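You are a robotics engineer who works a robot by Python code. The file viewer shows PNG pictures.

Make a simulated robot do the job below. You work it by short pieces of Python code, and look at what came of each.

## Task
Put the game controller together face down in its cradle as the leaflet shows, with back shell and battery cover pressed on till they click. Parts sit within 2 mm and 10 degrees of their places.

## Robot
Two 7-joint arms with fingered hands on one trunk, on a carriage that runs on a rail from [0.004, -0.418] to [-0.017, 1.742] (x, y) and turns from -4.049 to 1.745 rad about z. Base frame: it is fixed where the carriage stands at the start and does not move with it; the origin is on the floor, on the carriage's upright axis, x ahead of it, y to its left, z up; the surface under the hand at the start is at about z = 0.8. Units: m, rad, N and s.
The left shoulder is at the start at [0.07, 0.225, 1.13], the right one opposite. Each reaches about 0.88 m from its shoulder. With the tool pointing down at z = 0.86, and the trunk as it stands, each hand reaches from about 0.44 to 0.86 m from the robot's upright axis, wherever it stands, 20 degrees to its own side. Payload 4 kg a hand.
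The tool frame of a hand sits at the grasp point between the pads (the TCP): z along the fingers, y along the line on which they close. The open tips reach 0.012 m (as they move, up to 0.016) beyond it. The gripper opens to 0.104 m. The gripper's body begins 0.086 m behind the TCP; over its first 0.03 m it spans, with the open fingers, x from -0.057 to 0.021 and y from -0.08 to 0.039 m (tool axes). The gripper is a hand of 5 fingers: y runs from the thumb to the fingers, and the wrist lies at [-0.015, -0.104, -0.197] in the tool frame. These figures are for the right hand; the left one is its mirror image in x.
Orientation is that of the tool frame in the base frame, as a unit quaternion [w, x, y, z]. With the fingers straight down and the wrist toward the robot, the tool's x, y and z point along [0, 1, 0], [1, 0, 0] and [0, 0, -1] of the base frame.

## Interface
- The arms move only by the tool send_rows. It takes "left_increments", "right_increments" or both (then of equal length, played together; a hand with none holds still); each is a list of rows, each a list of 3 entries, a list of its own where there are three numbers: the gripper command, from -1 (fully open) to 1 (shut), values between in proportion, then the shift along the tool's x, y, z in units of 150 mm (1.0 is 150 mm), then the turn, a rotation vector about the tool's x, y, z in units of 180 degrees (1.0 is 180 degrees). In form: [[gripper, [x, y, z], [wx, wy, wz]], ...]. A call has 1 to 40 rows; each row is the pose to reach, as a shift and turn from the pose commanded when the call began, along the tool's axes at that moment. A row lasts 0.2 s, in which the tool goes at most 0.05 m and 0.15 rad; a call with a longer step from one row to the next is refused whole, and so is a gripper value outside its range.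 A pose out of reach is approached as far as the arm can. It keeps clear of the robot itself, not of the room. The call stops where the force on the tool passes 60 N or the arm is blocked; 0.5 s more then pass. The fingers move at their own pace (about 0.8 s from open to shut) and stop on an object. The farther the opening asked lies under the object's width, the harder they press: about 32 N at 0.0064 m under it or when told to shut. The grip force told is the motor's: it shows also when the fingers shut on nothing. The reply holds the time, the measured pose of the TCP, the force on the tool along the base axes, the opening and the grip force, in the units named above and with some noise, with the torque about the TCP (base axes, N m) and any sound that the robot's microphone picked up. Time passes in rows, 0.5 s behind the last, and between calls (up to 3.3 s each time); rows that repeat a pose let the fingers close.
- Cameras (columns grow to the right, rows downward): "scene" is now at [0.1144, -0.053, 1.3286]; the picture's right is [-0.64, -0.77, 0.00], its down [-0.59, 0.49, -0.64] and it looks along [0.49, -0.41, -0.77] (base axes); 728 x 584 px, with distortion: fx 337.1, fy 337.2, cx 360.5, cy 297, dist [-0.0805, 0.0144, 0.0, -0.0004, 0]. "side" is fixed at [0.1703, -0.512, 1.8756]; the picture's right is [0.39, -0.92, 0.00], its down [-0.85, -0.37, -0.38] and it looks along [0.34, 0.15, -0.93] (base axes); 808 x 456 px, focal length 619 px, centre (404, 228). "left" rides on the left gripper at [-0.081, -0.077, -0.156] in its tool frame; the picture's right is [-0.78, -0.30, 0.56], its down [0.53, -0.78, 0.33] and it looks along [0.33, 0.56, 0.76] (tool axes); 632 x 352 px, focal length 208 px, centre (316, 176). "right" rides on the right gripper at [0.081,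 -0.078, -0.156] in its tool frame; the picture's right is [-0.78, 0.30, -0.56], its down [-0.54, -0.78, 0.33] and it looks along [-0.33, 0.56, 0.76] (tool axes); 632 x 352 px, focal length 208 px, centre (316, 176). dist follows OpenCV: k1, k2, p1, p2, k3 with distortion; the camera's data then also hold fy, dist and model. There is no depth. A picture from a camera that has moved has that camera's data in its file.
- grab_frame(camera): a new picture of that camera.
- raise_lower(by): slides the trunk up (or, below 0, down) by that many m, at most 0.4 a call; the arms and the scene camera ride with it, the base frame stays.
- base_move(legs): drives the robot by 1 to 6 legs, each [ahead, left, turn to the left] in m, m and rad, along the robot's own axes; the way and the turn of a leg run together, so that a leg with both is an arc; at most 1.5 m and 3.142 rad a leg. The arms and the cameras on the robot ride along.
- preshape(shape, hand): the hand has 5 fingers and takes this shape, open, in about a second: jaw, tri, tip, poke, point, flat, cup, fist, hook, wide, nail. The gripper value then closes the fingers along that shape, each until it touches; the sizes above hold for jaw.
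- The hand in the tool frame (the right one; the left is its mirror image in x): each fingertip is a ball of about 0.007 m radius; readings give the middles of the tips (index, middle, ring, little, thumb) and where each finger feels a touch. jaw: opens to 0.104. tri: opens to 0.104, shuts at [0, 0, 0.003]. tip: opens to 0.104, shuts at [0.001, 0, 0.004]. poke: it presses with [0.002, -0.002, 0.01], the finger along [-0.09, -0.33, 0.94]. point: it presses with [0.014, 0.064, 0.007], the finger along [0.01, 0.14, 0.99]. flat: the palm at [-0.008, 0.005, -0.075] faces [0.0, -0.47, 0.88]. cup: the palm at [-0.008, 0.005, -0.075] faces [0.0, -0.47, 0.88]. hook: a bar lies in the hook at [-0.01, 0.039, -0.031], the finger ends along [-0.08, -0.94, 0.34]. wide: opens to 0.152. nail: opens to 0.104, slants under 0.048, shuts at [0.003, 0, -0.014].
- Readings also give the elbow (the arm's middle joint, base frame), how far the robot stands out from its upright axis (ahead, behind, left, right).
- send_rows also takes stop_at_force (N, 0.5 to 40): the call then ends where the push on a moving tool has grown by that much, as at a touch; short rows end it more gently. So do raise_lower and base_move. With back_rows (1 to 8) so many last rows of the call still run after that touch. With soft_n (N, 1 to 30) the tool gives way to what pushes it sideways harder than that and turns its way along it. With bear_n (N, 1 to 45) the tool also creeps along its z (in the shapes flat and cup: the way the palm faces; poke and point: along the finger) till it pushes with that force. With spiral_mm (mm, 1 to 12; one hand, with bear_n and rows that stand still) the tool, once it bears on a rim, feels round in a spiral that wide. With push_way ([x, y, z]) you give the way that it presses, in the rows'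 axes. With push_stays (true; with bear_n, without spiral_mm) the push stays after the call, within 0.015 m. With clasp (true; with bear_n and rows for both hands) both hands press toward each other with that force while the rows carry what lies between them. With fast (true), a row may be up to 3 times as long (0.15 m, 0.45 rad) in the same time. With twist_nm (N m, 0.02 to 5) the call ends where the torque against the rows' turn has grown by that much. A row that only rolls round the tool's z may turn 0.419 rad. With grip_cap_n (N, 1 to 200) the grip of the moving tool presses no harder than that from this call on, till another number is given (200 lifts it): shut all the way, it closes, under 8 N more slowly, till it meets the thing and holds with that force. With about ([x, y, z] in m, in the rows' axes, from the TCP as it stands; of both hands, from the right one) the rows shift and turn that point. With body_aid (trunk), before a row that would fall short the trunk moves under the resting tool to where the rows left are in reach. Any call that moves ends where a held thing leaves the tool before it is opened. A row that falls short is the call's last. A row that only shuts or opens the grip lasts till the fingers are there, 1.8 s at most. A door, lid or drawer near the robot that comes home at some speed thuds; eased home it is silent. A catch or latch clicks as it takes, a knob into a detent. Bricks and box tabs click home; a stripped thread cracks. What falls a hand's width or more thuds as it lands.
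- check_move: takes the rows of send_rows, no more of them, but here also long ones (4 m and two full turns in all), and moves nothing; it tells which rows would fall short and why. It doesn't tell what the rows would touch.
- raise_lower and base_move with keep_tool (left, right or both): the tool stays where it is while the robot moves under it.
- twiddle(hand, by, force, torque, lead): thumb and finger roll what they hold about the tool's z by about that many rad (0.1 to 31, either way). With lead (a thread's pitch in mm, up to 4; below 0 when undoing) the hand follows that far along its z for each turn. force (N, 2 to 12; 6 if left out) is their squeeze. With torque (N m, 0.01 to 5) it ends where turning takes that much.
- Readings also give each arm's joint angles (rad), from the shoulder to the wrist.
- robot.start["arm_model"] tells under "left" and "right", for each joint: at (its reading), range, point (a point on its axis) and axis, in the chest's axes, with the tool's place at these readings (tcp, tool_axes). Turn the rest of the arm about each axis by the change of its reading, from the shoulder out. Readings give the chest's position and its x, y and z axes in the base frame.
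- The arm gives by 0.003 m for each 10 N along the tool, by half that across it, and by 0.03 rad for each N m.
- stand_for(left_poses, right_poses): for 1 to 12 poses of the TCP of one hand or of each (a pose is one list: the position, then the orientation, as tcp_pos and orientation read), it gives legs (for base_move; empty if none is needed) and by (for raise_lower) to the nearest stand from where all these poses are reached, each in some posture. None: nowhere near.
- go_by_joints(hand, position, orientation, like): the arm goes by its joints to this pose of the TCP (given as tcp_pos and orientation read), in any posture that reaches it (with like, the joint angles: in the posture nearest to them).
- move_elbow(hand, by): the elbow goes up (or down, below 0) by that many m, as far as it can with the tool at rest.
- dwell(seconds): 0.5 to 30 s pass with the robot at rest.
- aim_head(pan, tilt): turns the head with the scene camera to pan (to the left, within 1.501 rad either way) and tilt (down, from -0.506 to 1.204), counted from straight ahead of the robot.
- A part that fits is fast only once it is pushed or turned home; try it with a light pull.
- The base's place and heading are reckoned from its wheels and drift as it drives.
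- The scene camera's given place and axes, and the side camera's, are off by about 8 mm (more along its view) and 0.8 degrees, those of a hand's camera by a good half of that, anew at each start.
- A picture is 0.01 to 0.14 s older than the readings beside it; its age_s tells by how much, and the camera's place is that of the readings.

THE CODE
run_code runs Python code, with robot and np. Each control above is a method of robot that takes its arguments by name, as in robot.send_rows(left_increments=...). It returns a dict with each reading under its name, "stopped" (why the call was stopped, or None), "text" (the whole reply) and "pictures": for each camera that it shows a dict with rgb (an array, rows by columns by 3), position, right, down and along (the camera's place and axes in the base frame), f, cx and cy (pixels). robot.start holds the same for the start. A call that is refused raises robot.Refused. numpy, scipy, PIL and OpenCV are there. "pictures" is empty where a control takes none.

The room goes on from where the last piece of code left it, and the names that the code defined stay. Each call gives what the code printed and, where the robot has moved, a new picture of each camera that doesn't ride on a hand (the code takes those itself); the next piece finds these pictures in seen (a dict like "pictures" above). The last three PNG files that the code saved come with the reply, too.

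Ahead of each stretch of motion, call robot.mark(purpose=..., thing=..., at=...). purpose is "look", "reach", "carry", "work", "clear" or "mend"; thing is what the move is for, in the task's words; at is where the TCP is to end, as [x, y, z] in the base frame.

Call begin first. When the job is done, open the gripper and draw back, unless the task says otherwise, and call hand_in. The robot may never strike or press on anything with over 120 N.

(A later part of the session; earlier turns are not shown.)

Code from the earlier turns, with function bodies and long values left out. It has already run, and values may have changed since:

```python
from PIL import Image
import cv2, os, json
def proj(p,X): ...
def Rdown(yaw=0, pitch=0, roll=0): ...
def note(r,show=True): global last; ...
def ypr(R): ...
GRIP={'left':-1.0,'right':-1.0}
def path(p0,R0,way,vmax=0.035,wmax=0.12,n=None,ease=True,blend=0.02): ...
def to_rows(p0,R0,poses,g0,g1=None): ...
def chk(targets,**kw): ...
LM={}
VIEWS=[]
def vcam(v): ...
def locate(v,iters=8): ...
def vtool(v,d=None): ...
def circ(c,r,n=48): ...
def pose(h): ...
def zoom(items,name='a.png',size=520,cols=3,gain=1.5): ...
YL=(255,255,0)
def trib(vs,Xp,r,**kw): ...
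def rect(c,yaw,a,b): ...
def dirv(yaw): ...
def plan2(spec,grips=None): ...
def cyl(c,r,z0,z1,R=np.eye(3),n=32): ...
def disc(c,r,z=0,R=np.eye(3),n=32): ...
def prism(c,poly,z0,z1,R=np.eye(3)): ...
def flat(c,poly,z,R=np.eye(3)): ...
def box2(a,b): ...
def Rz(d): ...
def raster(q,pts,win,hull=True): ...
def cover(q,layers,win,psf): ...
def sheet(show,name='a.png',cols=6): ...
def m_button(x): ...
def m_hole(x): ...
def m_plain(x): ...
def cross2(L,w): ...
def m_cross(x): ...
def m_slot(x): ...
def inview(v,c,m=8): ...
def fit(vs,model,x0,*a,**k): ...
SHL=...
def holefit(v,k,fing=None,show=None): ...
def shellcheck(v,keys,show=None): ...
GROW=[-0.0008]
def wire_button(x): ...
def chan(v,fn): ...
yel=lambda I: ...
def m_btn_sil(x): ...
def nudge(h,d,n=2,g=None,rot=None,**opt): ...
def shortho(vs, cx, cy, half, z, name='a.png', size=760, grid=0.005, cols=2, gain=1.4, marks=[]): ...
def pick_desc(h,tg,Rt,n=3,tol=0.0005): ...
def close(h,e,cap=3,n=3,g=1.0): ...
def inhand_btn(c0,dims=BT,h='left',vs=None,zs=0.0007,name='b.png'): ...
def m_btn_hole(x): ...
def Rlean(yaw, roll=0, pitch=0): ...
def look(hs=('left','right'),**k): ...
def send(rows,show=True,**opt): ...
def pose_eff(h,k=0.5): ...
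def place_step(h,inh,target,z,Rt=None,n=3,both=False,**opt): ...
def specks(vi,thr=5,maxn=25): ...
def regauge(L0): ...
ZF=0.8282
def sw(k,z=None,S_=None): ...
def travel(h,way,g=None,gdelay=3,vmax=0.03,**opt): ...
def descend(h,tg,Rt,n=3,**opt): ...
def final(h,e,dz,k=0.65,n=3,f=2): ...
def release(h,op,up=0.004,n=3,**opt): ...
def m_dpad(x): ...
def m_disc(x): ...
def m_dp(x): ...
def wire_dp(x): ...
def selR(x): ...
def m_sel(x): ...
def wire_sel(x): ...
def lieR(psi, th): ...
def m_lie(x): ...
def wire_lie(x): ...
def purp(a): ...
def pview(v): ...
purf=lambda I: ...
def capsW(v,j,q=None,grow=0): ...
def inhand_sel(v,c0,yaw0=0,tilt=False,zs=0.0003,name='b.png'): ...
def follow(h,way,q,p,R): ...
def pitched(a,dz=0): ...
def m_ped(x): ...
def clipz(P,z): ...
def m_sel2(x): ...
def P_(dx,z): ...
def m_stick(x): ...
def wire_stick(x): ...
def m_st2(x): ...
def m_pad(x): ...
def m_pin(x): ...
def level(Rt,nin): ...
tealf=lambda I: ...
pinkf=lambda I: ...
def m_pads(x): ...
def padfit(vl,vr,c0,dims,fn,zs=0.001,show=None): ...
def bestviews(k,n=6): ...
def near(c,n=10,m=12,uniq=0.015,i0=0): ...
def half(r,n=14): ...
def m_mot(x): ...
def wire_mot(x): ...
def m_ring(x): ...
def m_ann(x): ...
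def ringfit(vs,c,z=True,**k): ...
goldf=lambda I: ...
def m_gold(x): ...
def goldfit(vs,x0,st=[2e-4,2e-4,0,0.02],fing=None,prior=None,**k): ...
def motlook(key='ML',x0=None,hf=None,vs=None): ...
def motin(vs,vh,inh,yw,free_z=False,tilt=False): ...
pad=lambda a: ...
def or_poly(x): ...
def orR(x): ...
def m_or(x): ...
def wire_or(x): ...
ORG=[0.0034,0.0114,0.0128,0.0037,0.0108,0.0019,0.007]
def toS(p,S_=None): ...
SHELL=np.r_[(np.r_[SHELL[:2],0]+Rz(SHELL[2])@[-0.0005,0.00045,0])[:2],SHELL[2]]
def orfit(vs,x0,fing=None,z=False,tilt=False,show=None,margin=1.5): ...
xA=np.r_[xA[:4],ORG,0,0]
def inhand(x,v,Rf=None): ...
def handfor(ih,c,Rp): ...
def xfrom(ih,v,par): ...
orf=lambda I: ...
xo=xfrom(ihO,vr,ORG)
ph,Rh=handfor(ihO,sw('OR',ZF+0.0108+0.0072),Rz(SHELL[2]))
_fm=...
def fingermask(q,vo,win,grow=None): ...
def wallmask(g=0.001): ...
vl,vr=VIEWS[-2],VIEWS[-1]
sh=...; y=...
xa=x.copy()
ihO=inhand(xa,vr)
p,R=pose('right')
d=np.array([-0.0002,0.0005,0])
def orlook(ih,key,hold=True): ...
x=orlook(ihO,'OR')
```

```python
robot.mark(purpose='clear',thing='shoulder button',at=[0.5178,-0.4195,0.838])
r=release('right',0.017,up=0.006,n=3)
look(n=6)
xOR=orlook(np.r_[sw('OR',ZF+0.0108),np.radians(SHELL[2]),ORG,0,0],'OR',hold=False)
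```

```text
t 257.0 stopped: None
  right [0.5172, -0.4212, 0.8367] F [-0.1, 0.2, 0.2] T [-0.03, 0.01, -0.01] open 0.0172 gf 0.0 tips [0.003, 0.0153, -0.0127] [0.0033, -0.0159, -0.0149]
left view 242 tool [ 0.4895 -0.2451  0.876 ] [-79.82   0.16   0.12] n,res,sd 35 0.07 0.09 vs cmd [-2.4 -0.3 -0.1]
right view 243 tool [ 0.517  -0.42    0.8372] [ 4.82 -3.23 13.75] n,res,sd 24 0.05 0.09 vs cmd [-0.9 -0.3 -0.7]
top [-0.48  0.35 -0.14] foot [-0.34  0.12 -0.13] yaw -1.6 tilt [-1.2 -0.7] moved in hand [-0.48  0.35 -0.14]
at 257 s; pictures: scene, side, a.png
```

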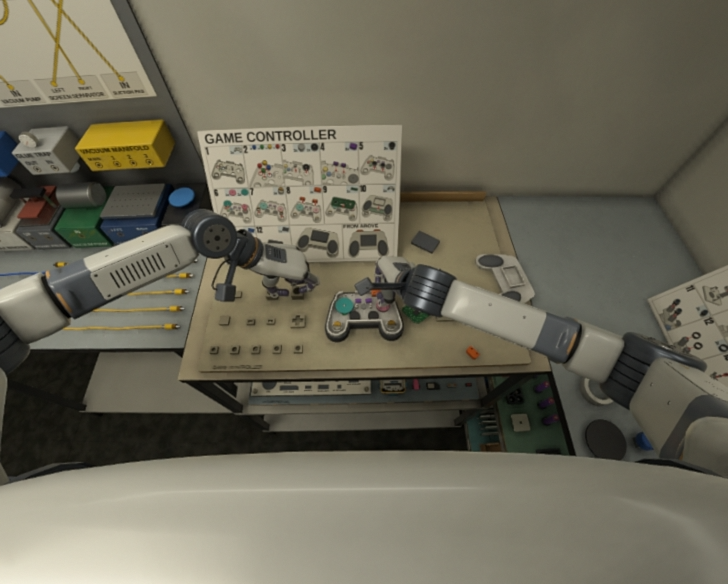

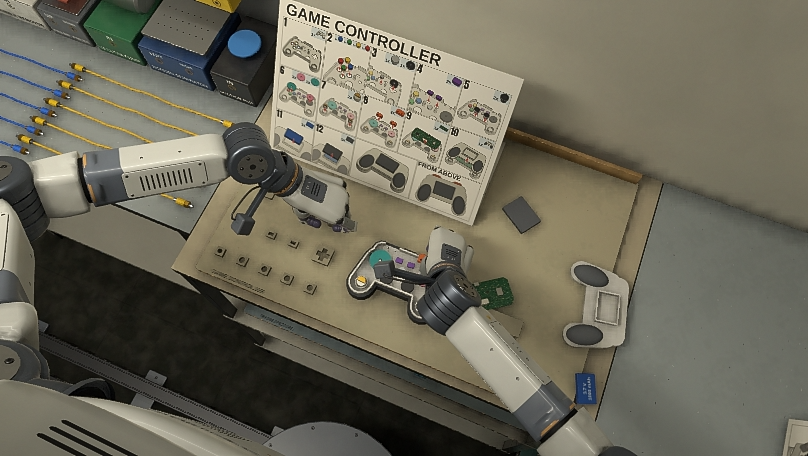

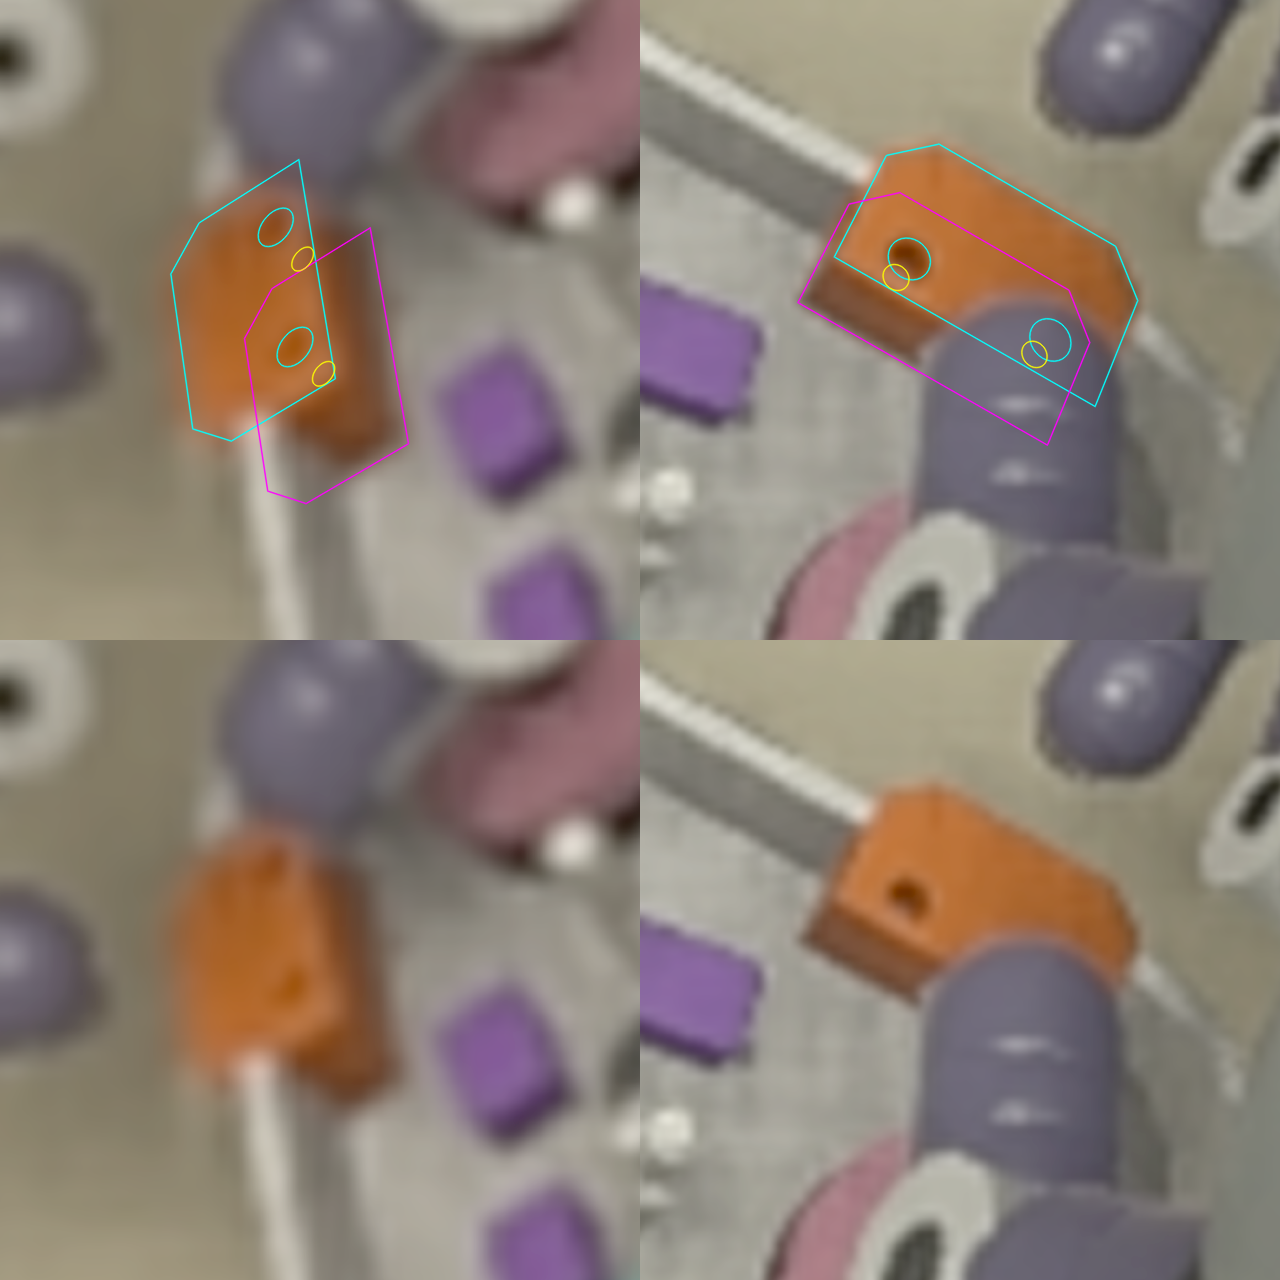

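```python
v=VIEWS[241]; xq=np.r_[sw('OR',ZF+0.0108+0.0005)+[-0.0004,0.0003,0],np.radians(SHELL[2]),ORG,np.radians([-2.5,-1.5])]
ihs=inhand(xq,v); print(ihs[0]*1000,ypr(ihs[1].T))
print(ihO[0]*1000,ypr(ihO[1].T))
Rin=Rdown(2,-1,13).T; ihA=(np.array([0.0016,-0.0052,-0.0088]),Rin)
xA2=orfit([VIEWS[230],VIEWS[233]],xA); print((xA2[:3]-xA[:3])*1000,np.degrees(xA2[3]))
tg,RA=handfor(ihA,xA[:3],Rz(np.degrees(xA[3]))); print(tg,ypr(RA))
p,R=pose('right')
wr=[(p+[0,0,0.022],Rdown(9,-3,13)),(np.array([0.45,-0.54,0.865]),Rdown(75,-1,13)),(tg+[0.003,0.004,0.035],Rz(-6)@RA),(tg+[0,0,0.014],RA)]
chk({'right':wr+[(tg,RA)]})
q=np.array(last['right_joint angles']); print(follow('right',wr,q,p,R)[:4])
```

```text
[ 2.6436 -5.4532 -7.5253] [ 4.2074 -1.9614 16.3573]
[ 2.659  -5.1671 -7.1635] [ 3.8287 -2.4505 16.1988]
[-0.1992  0.0065  0.    ] 128.15528814416788
[ 0.3752 -0.613   0.8121] [130.01  -1.    13.  ]
every row is in reach
right fingertips at the last pose, as now bent (base frame): [[0.366, -0.601, 0.824], [0.393, -0.605, 0.856], [0.409, -0.595, 0.86], [0.419, -0.588, 0.863], [0.387, -0.625, 0.826]]
(array([ 0.8306,  0.8271, -1.3641,  1.5156,  1.7585, -1.4454, -1.6385]), np.float64(1.1050041413470923e-15), np.float64(0.5617194623579285), array([1.9825, 1.2285, 1.2015, 0.9977, 1.1039, 0.5617, 1.3634]))
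at 257 s; pictures: scene, side
```

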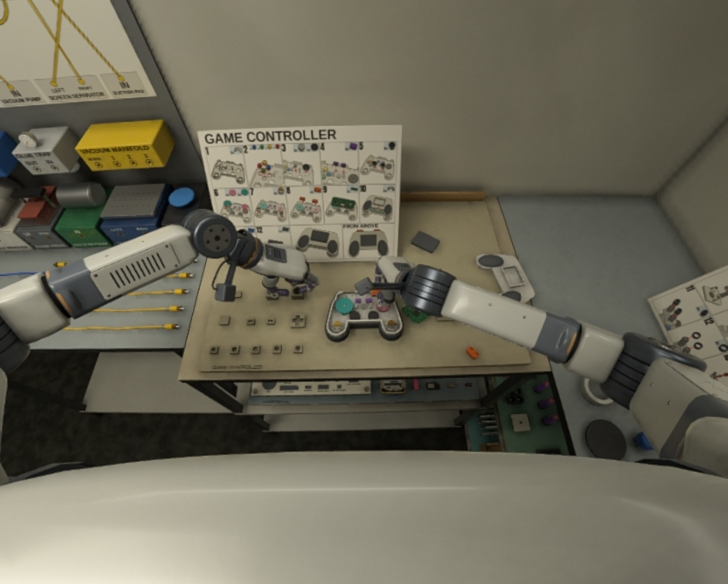

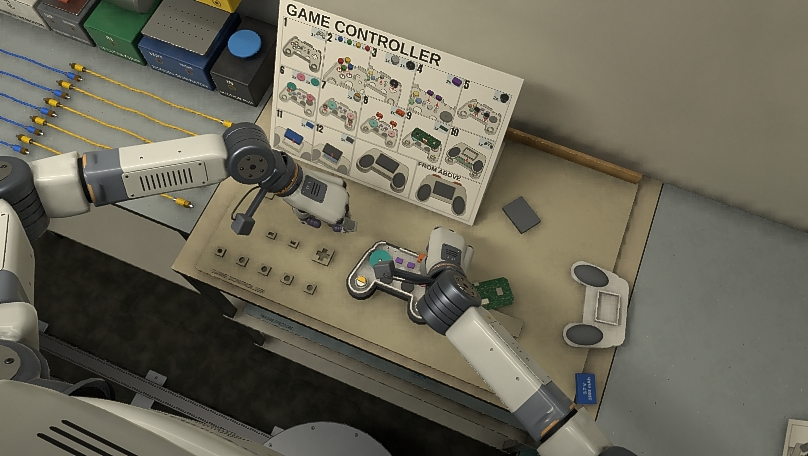

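```python
robot.mark(purpose='reach',thing='shoulder button',at=[float(a) for a in tg])
r=travel('right',wr)
look(('right',),n=6); vr=VIEWS[-1]
x1=orfit([vr],xA,fing=[vr]); print((x1[:3]-xA[:3])*1000,np.degrees(x1[3]-xA[3]))
zoom([(vr,x1[:3],0.03,wire_or(x1)),(vr,x1[:3],0.09,[])],'a.png',size=700,cols=2)
```

```text
t 261.6 stopped: None
  right [0.3766, -0.6133, 0.8237] F [0.2, -0.4, 0.4] T [-0.02, -0.01, -0.02] open 0.0172 gf 0.1 tips [0.003, 0.0153, -0.0127] [0.0033, -0.0159, -0.0149]
right view 244 tool [ 0.3741 -0.6129  0.8262] [130.04  -1.64  12.72] n,res,sd 6 0.56 0.59 vs cmd [-3.1  1.  -0.4]
[-0.7794  0.6161  0.    ] -3.6784257911437983
at 262 s; pictures: scene, side, a.png
```

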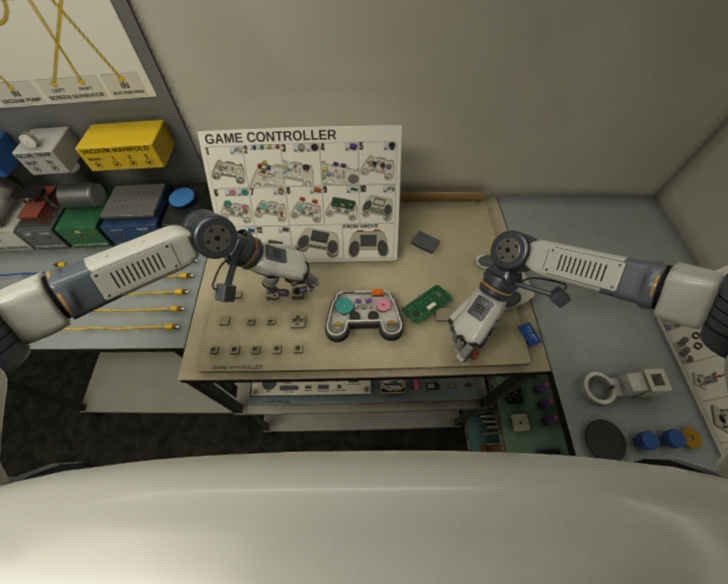

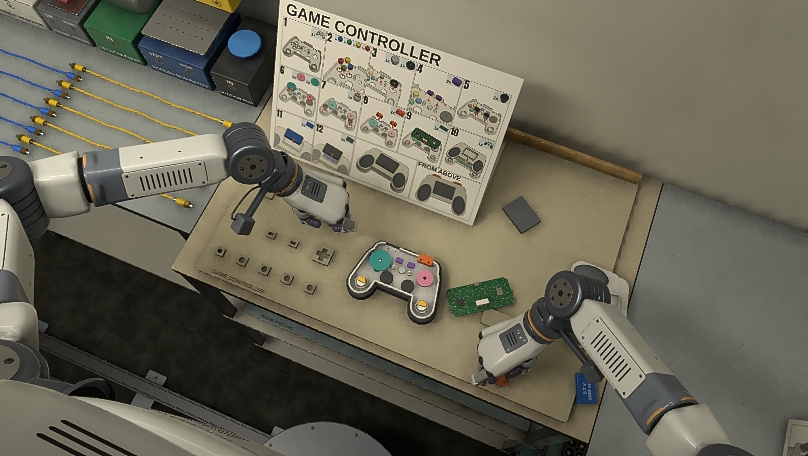

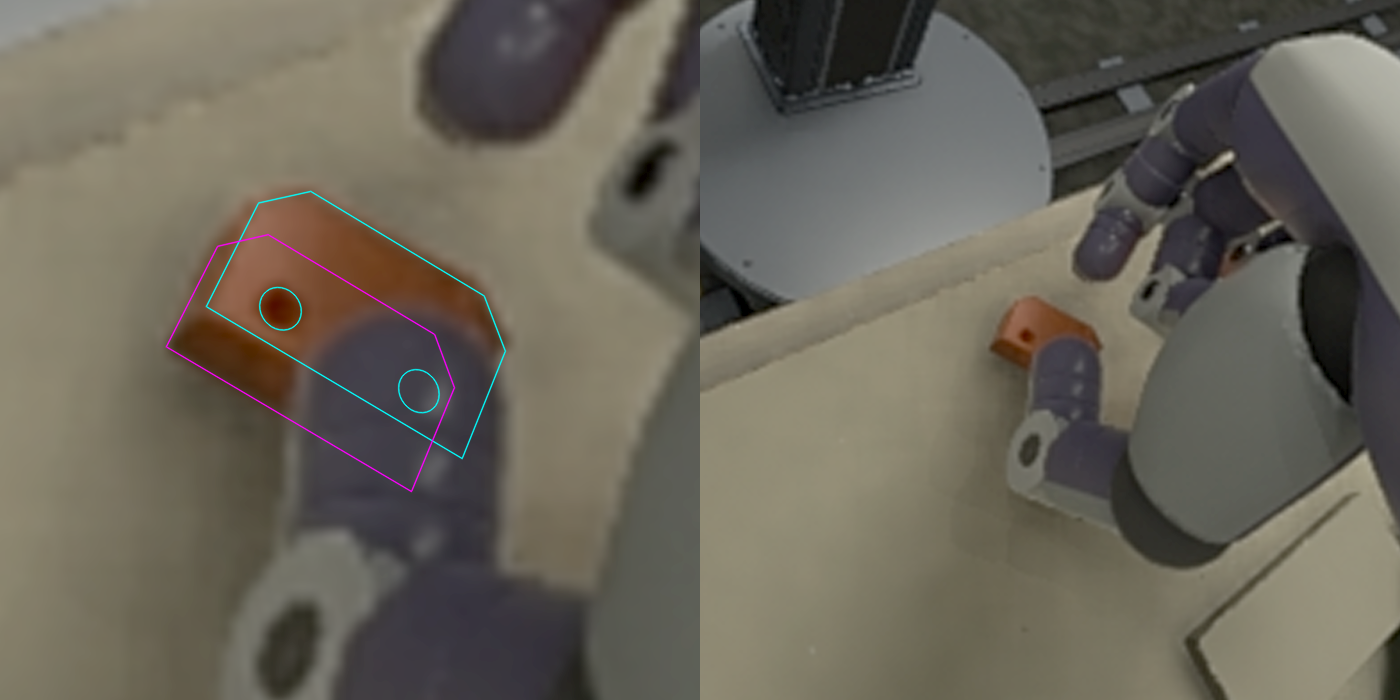

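```python
print({k:v for k,v in vr['obs'].items()})
q=vcam(vr); im=cv2.resize(q['rgb'],None,fx=2.4,fy=2.4,interpolation=cv2.INTER_CUBIC)
for k,L in LM.items():
    if L.get('gone'): continue
    X=L['X'] if 'X' in L else None
    if X is None: continue
    if (X-q['position'])@q['along']<0.03: continue
    u=(proj(q,X)[0]+.5)*2.4-.5
    if 0<u[0]<im.shape[1] and 0<u[1]<im.shape[0]:
        cv2.circle(im,(int(u[0]),int(u[1])),4,(0,255,0) if k in vr['obs'] else (255,0,0),1); cv2.putText(im,str(k),(int(u[0])+5,int(u[1])),0,.4,(255,255,0),1)
Image.fromarray(im).save('a.png'); print(list(LM.values())[0].keys())
```

```text
{'P7': array([438.8048, 325.6768]), 'nE': array([477.2928, 141.5703]), 'tx2': array([479.3677, 119.4883]), 'm127': array([478.3381, 146.652 ]), 'm130': array([496.6111, 161.5025]), 'm134': array([427.8357, 339.678 ])}
dict_keys(['X', 'e', 'size', 'ref', 'uv', 'v', 'sd'])
at 262 s; pictures: a.png
```

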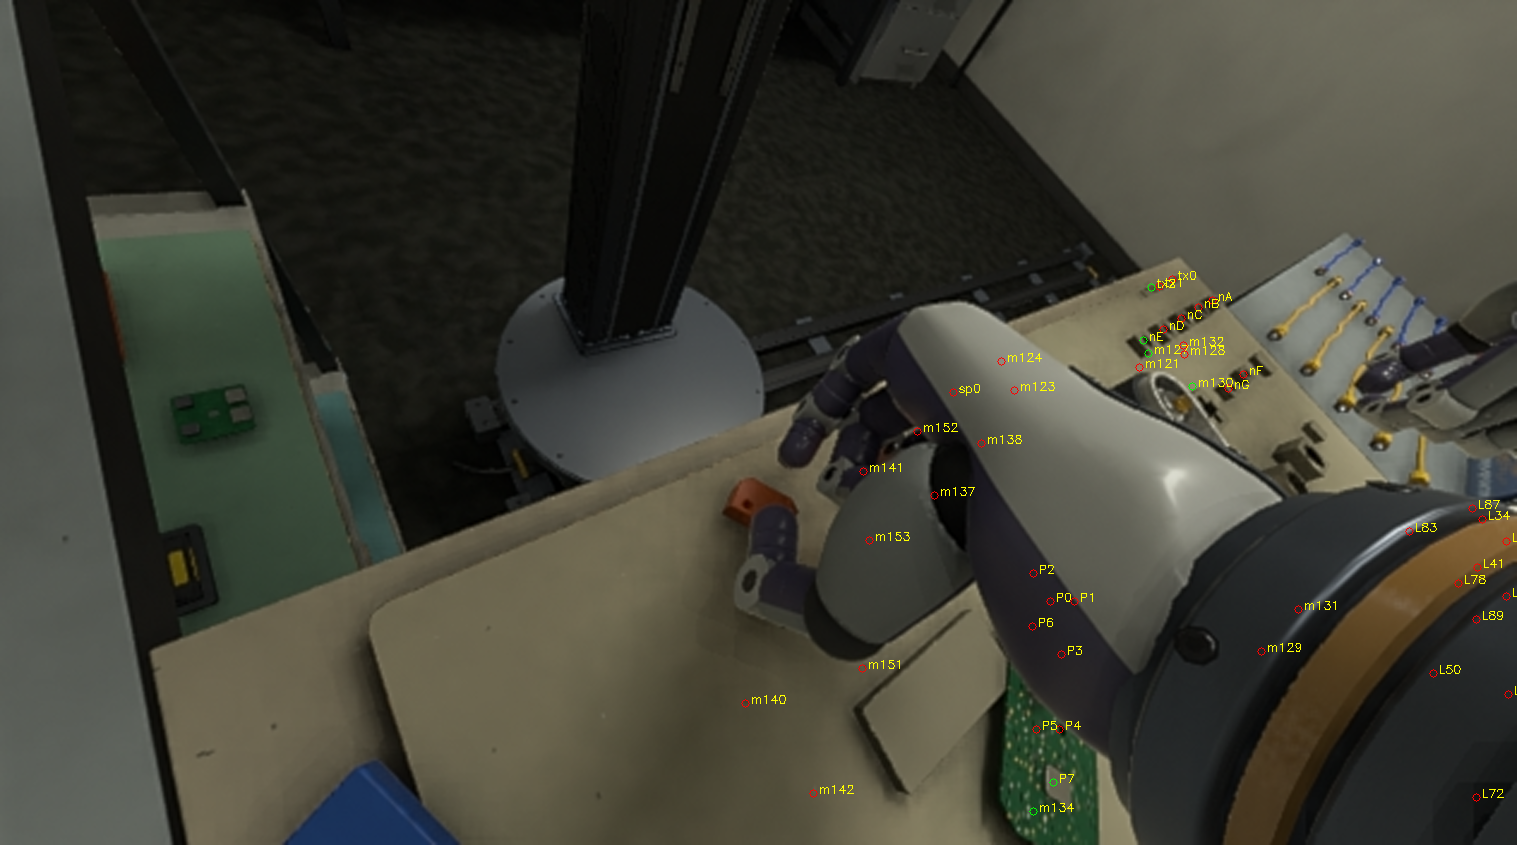

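```python
xp=fit([VIEWS[i] for i in (217,215,195,40,16)],m_ped,np.array([0.471,-0.582,0.8145,0.032,0.070,0.0]),[2e-4,2e-4,2e-4,2e-4,2e-4,0.01],iters=25,margin=4,show=(sh:=[]))
xp2=fit([vr],m_ped,xp,[2e-4,2e-4,0,0,0,0.01],iters=15,margin=3,show=sh); print((xp2-xp)[:2]*1000)
Image.fromarray(np.hstack(sh)).save('a.png')
```

```text
fit [0.46911, -0.58315, 0.81589, 0.03002, 0.06942, 0.00851] sd [0.02, 0.03, 0.05, 0.04, 0.05, 0.36] rms [np.float64(4.6), np.float64(4.6), np.float64(3.3), np.float64(4.6), np.float64(4.6)]
fit [0.46869, -0.58245, 0.81589, 0.03002, 0.06942, 0.00872] sd [0.02, 0.02, 0.0, 0.0, 0.0, 0.88] rms [np.float64(4.7)]
[-0.4218  0.6996]
at 262 s; pictures: a.png
```

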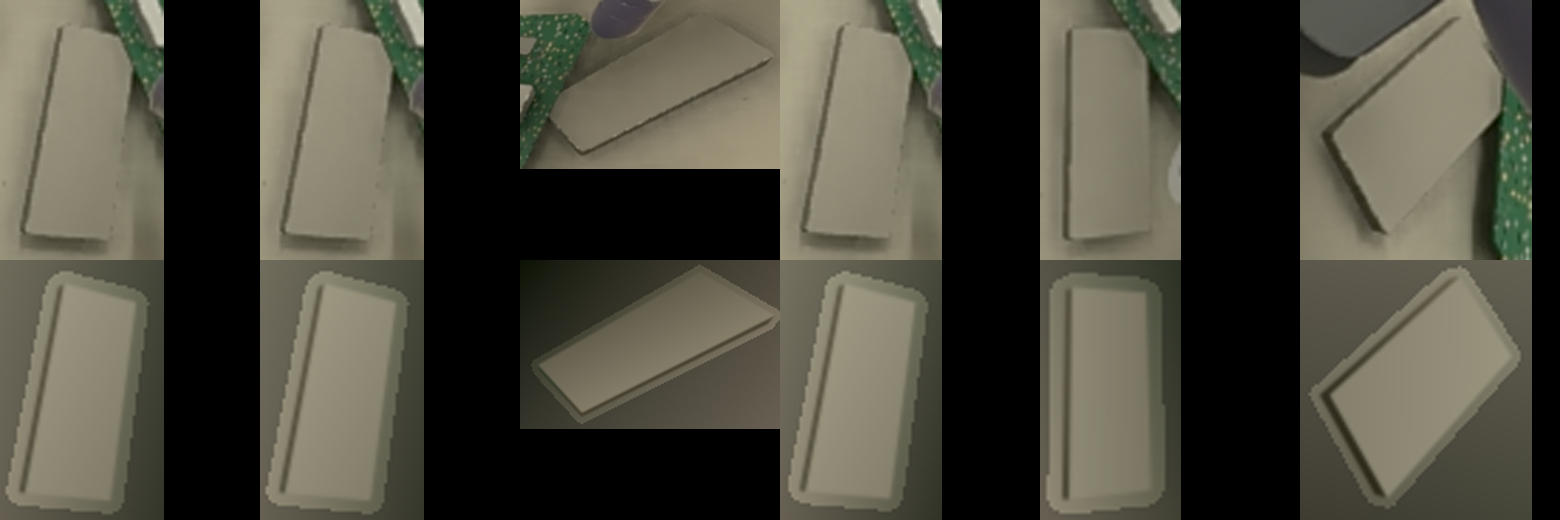

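```python
def relocA(v,withA=True):
    q=vcam(v)
    xp2=fit([v],m_ped,xp,[2e-4,2e-4,0,0,0,0.01],iters=15,margin=3,verbose=False)
    pts=lambda x:flat(x[:3],box2(x[3],x[4]),0,Rz(np.degrees(x[5])))
    T0,T1=pts(xp),pts(xp2)
    for j in range(4):
        LM['ped%d'%j]=dict(X=T0[j],sd=0.0002,gone=True); v['obs']['ped%d'%j]=proj(q,T1[j])[0]
    if withA:
        x1=orfit([v],xA,fing=[v])
        for j,l in enumerate(([0,0.007,0],[0.008,0.009,0])):
            LM['oA%d'%j]=dict(X=xA[:3]+orR(xA)@l,sd=0.0002,gone=True); v['obs']['oA%d'%j]=proj(q,x1[:3]+orR(x1)@l)[0]
    a=locate(v); p,R=vtool(v); print('reloc',p,ypr(R).round(2),a)
relocA(vr)
x1=orfit([vr],xA,fing=[vr]); print((x1[:3]-xA[:3])*1000,np.degrees(x1[3]-xA[3]))
e=descend('right',tg+[0,0,0.0003],RA,n=3,stop_at_force=3)
vr=VIEWS[-1]; relocA(vr); p,R=vtool(vr); e=tg-p; print('err',e*1000)
x1=orfit([vr],xA,fing=[vr]); print('in hand',R.T@(x1[:3]-p)*1000,np.degrees(x1[3]))
zoom([(vr,x1[:3],0.03,wire_or(x1)),(vr,x1[:3],0.03,[])],'a.png',size=700,cols=2)
```

```text
reloc [ 0.3748 -0.6135  0.8256] [130.14  -1.66  12.57] (12, 0.26803024105517326, 0.0002442733551557921)
[-0.0904 -0.1826  0.    ] -2.5306561854974743
t 262.7 stopped: None
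  right [0.3744, -0.6135, 0.811] F [0.9, -0.5, -0.9] T [0.0, 0.01, 0.0] open 0.0172 gf 0.2 tips [0.003, 0.0153, -0.0127] [0.0033, -0.0159, -0.0149]
right view 245 tool [ 0.3723 -0.6119  0.8107] [130.11  -0.91  13.24] n,res,sd 2 0.1 0.98 vs cmd [-4.3  1.7 -2.3]
err [ 2.89 -1.16  1.66]
reloc [ 0.3736 -0.613   0.811 ] [130.3   -0.85  13.19] (8, 0.37357419905309075, 0.00026659197087485983)
err [ 1.6361 -0.0403  1.0464]
in hand [  0.8128  -6.3535 -10.0641] 127.31028589380398
at 263 s; pictures: scene, side, a.png
```

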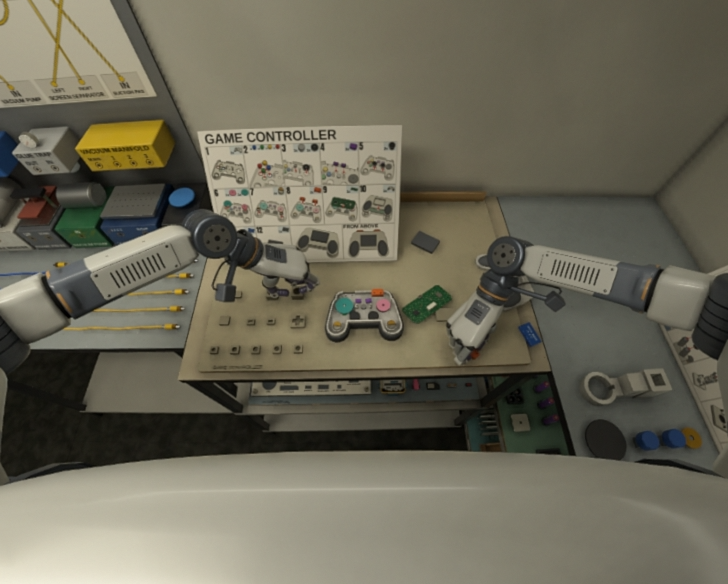

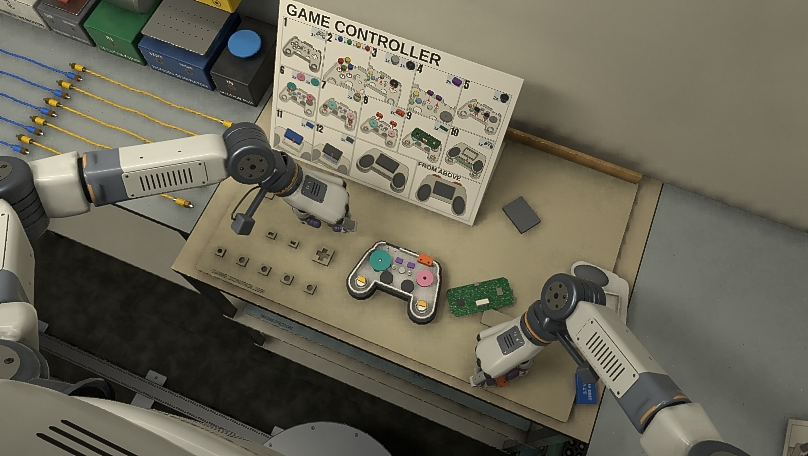

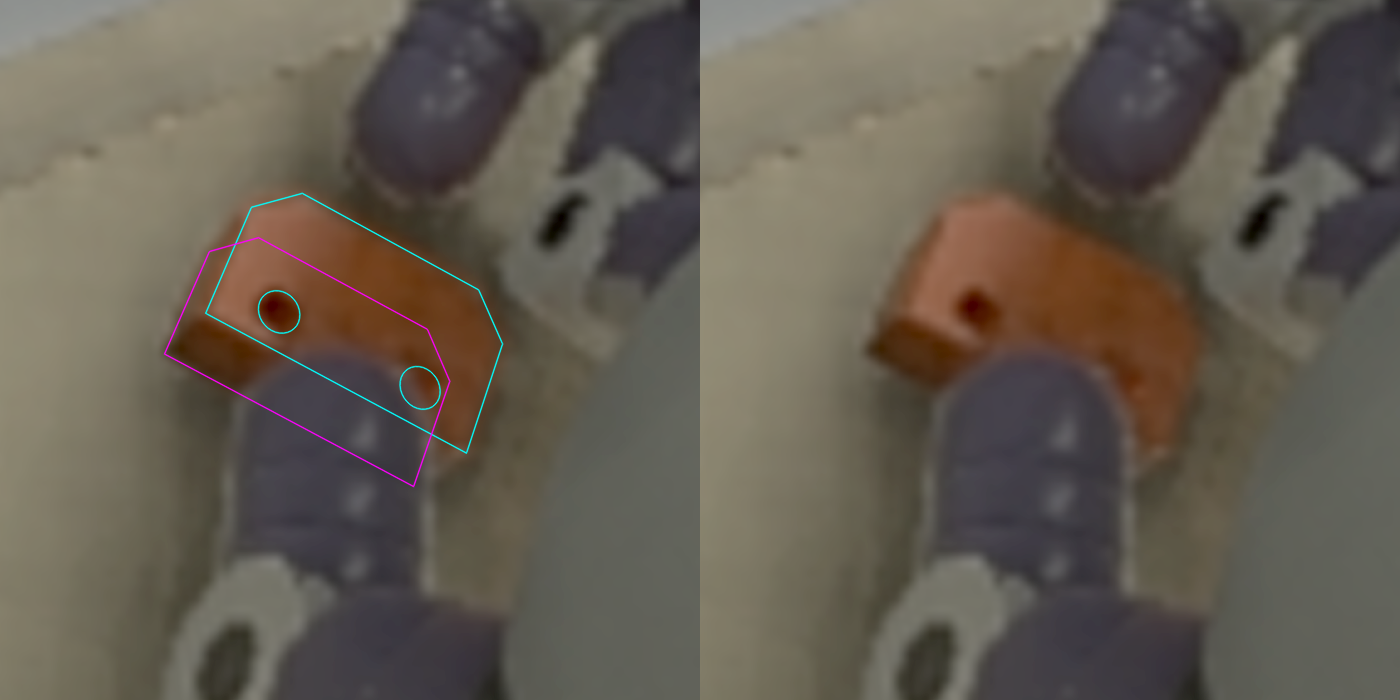

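```python
d=np.array([0.0012,-0.0001,0.0008])
r=send({'right_increments':to_rows(p,R,[(p+d,R)],GRIP['right'])+to_rows(p,R,[(p+d,R)]*3,1.0)},grip_cap_n=4)
look(('right',),n=6); vr=VIEWS[-1]; relocA(vr,False); p,R=vtool(vr)
x1=orfit([vr],xA,fing=[vr]); ih1=inhand(x1,vr); print('in hand',ih1[0]*1000,ypr(ih1[1].T))
robot.mark(purpose='carry',thing='shoulder button',at=[float(a) for a in sw('OL',0.83)])
r=send({'right_increments':to_rows(p,R,[(p+[0,0,dz],R) for dz in (0.004,0.012,0.022,0.03)],GRIP['right'])})
look(('right',),n=6); v2=VIEWS[-1]
x3=orfit([v2],xfrom(ih1,v2,ORG),fing=[v2],tilt=True); ih2=inhand(x3,v2); print('in hand',ih2[0]*1000,ypr(ih2[1].T))
zoom([(vr,x1[:3],0.022,wire_or(x1)),(v2,x3[:3],0.022,wire_or(x3))],'a.png',size=700,cols=2)
```

```text
t 264.1 stopped: None
  right [0.376, -0.614, 0.8121] F [1.0, -0.1, 0.0] T [-0.01, 0.0, 0.03] open 0.0091 gf 3.9 tips [0.0042, 0.0117, -0.0122] [0.0027, -0.0146, -0.0145]
  > left_mean force: [0.06, 0.13, -0.1]
  > right_mean force: [0.08, 0.06, 0.33]
  > right_touch: [[-0.0003, 0.0071, -0.0088], -, -, -, [-0.0022, -0.0083, -0.0075]]
right view 246 tool [ 0.3748 -0.6129  0.8132] [130.07  -1.05  13.16] n,res,sd 2 0.23 1.01 vs cmd [-3.   0.7 -0.7]
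reloc [ 0.3745 -0.613   0.8132] [130.04  -1.05  13.17] (6, 0.024154879882585197, 0.00034777139838367726)
in hand [ 0.6782 -5.2773 -7.8709] [-2.0467 -1.0549 13.1658]
t 265.3 stopped: None
  right [0.3764, -0.6145, 0.8422] F [-0.4, -0.6, 0.8] T [0.04, 0.01, -0.01] open 0.0092 gf 3.4 tips [0.0042, 0.0117, -0.0122] [0.0027, -0.0146, -0.0145]
  > right_touch: [[-0.0005, 0.0061, -0.0065], -, -, -, [-0.0023, -0.0073, -0.0069]]
right view 247 tool [ 0.376  -0.613   0.8424] [130.31  -0.92  13.16] n,res,sd 8 0.3 0.41 vs cmd [-1.7  0.2 -1.5]
in hand [ 0.783  -5.2482 -7.8459] [-2.4049 -4.2655 13.1154]
at 265 s; pictures: scene, side, a.png
```

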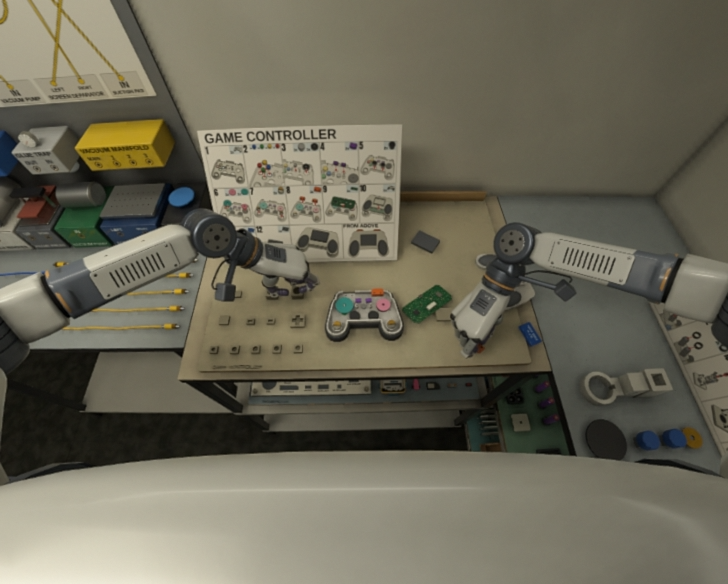

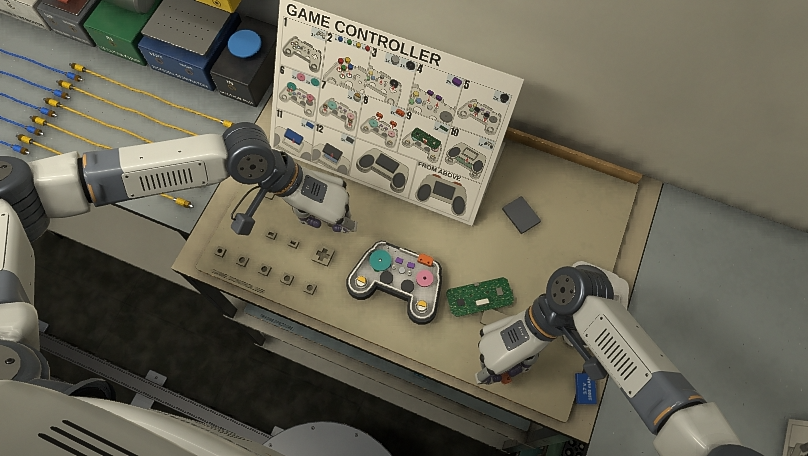

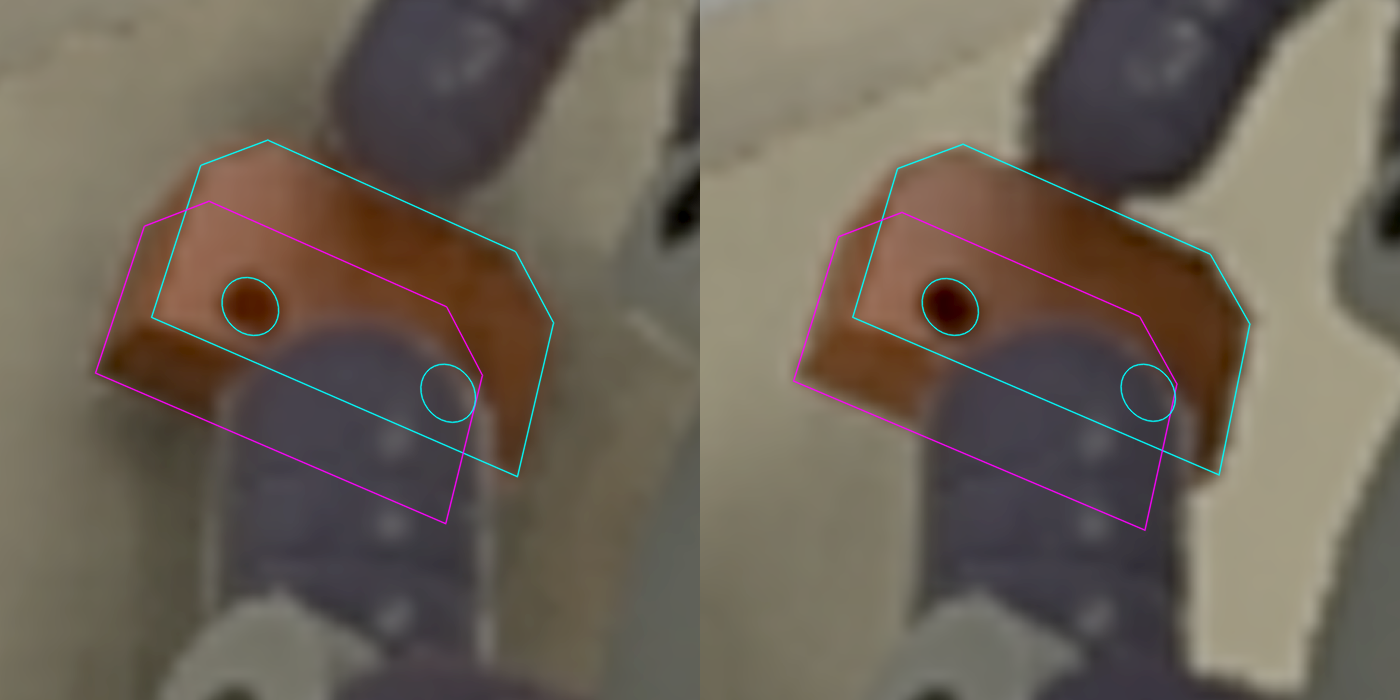

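```python
ihO=(ih2[0],Rdown(-2.2,-3,13.1).T)
ph,Rh=handfor(ihO,sw('OL',ZF+0.0108+0.0165),Rz(SHELL[2])); print(ph,ypr(Rh))
p,R=pose('right')
wr=[(p+[0.012,0.02,0.018],Rdown(120,-1,13)),(np.array([0.46,-0.48,0.868]),Rdown(55,-2,13)),(ph+[-0.006,-0.016,0.014],Rz(6)@Rh),(ph,Rh)]
wl=[(np.array([0.490,-0.210,0.875]),Rdown(-80))]
rows=plan2({'left':(wl,4,{}),'right':(wr,0,{'vmax':0.025})}); c=robot.check_move(**rows)['text']; print(c)
if c.startswith('every row'):
    r=send(rows); look(n=6); x=orlook(ihO,'OL')
    for yy in (0.039,0.025):
        x0=np.r_[sw((0.02845,yy),ZF+0.006),0.0011,ZF]
        y=fit([VIEWS[i] for i in (243,241,242)],m_pin,x0,[2e-4,2e-4,0,0,0],iters=12,margin=2,verbose=False); print((toS(y[:3])*1000).round(2))
```

```text
[ 0.5174 -0.3547  0.848 ] [-1.71 -3.   13.1 ]
every row is in reach
left fingertips at the last pose, as now bent (base frame): [[0.491, -0.227, 0.889], [0.499, -0.204, 0.922], [0.514, -0.198, 0.93], [0.525, -0.195, 0.936], [0.486, -0.193, 0.89]]
right fingertips at the last pose, as now bent (base frame): [[0.53, -0.354, 0.86], [0.512, -0.375, 0.897], [0.509, -0.393, 0.9], [0.508, -0.405, 0.904], [0.504, -0.356, 0.86]]
t 270.2 stopped: None
  left [0.4924, -0.2098, 0.8751] F [0.1, 0.6, 0.1] T [0.0, -0.01, -0.02] open 0.0194 gf 0.0 tips [-0.0023, 0.0177, -0.0134] [-0.002, -0.0172, -0.0147]
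  right [0.5195, -0.3555, 0.8448] F [-0.1, 0.0, -0.3] T [-0.04, 0.03, 0.02] open 0.0086 gf 4.3 tips [0.0046, 0.0107, -0.0129] [0.0034, -0.0145, -0.0152]
  > right_touch: [[-0.001, 0.006, -0.0065], -, -, -, [-0.0013, -0.0097, -0.0072]]
left view 248 tool [ 0.4913 -0.2107  0.8738] [-80.3   -0.3    0.12] n,res,sd 44 0.09 0.09 vs cmd [-1.2 -0.9 -1.3]
right view 249 tool [ 0.5202 -0.3551  0.8461] [-2.04 -3.19 12.84] n,res,sd 27 0.06 0.08 vs cmd [ 1.  -0.1 -0.8]
top [ 2.44  0.43 14.1 ] foot [ 2.3  -0.52 14.14] yaw -4.0 tilt [-5.1  0.8] moved in hand [-0.41  0.78 -0.56]
[28.42 39.04  6.  ]
[28.42 25.08  6.  ]
at 270 s; pictures: scene, side, a.png
```

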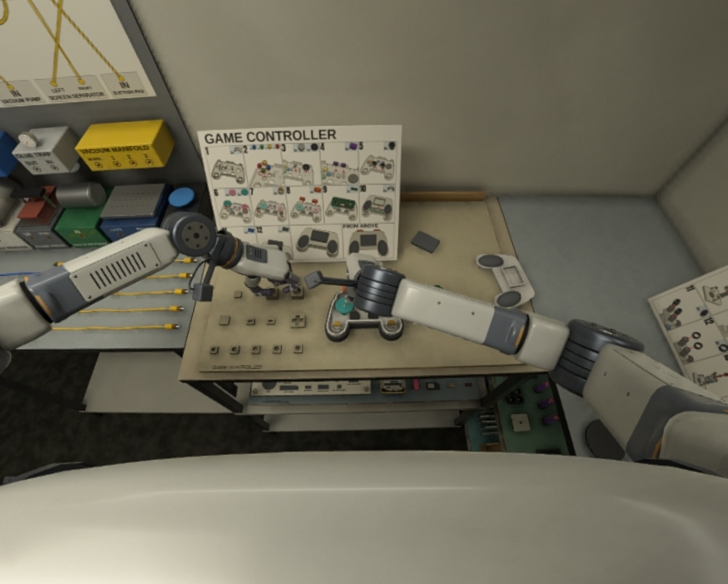

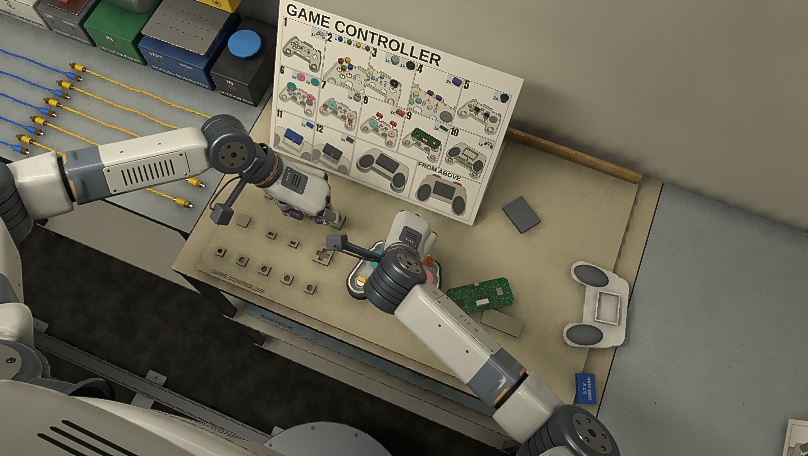

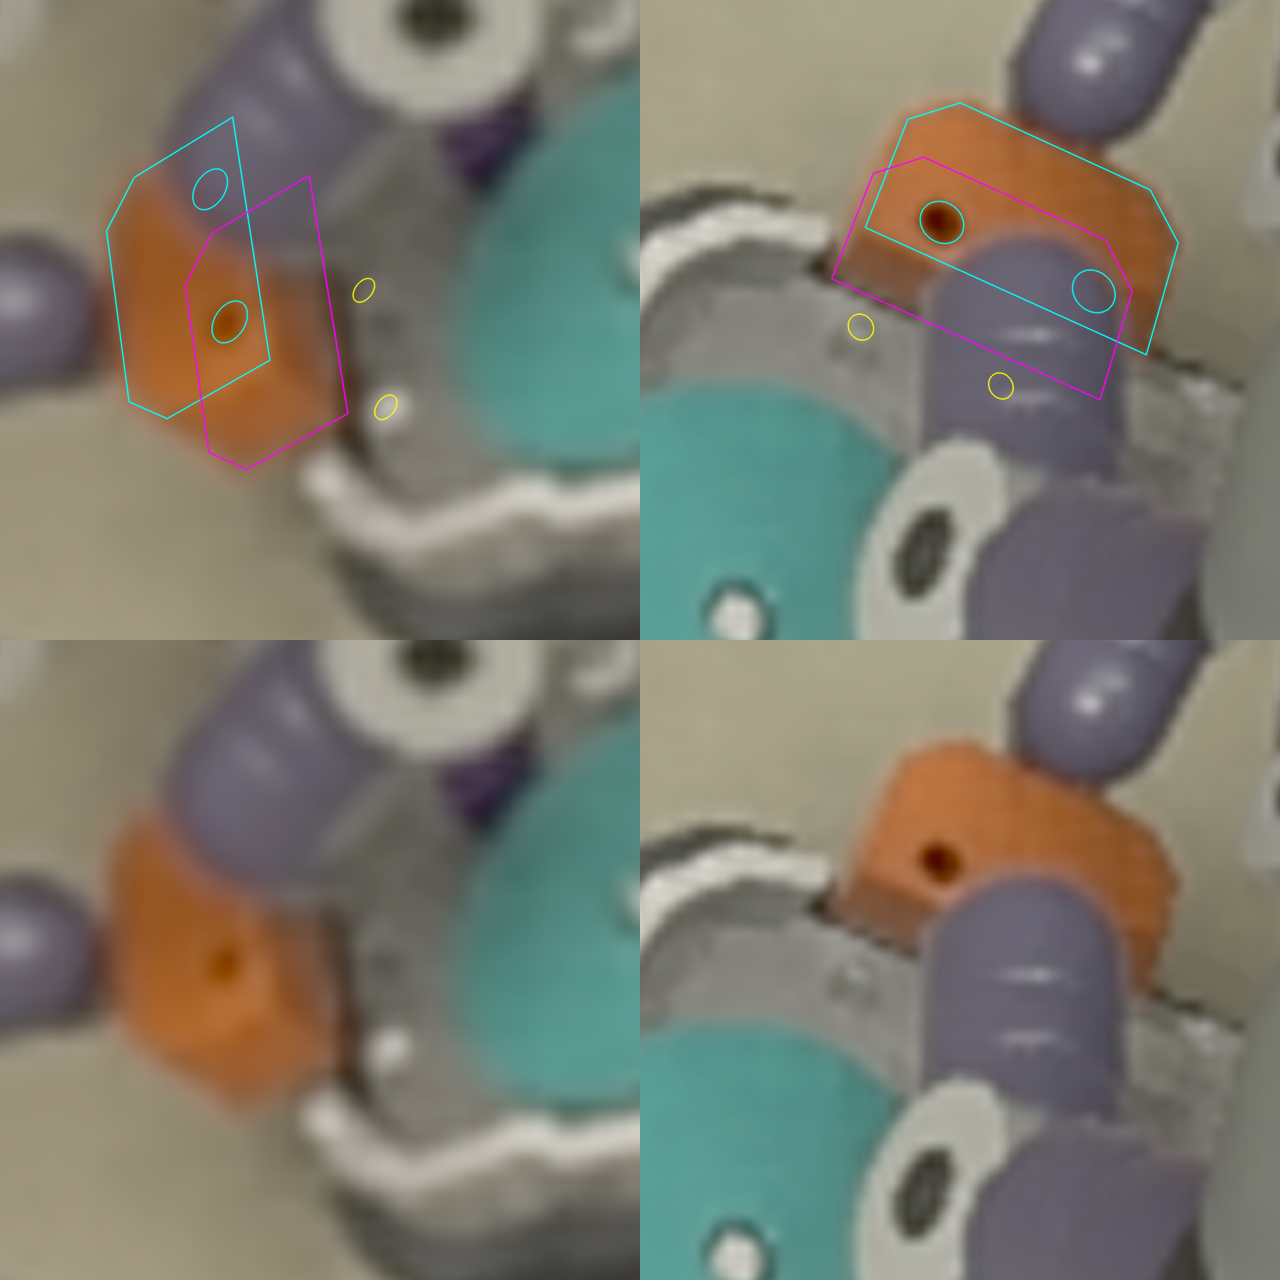

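```python
vl,vr=VIEWS[-2],VIEWS[-1]
xa=x.copy(); xa[3]=np.radians(SHELL[2]-3.6); xa[11:]=np.radians([-4.3,0.8]); ihO=inhand(xa,vr)
ph,Rh=handfor(ihO,sw('OL',ZF+0.0108+0.0116),Rz(SHELL[2])); p,R=pose_eff('right'); print((ph-p)*1000,ypr(Rh))
r=send({'right_increments':to_rows(p,R,path(p,R,[(ph,Rh)],n=3,ease=False),GRIP['right'])})
look(n=6); x=orlook(ihO,'OL')
```

```text
[-1.2948  0.1865 -2.447 ] [ 1.2991 -3.8298 17.1756]
t 271.1 stopped: None
  right [0.5167, -0.3548, 0.8434] F [0.1, -0.3, -0.4] T [0.01, -0.03, -0.03] open 0.0086 gf 3.5 tips [0.0046, 0.0107, -0.0129] [0.0034, -0.0145, -0.0152]
  > right_touch: [[-0.0007, 0.0066, -0.0071], -, -, -, [-0.0011, -0.0091, -0.0067]]
left view 250 tool [ 0.4912 -0.2105  0.8741] [-80.35  -0.33   0.01] n,res,sd 45 0.07 0.09 vs cmd [-1.3 -0.7 -1. ]
right view 251 tool [ 0.5177 -0.3542  0.8451] [ 1.32 -4.1  16.99] n,res,sd 28 0.05 0.07 vs cmd [-0.2  0.6  0.6]
top [-0.32  0.61 12.63] foot [ 0.45  0.07 12.67] yaw -3.1 tilt [-2.9 -4.1] moved in hand [-0.14  0.14 -0.29]
at 271 s; pictures: scene, side, a.png
```

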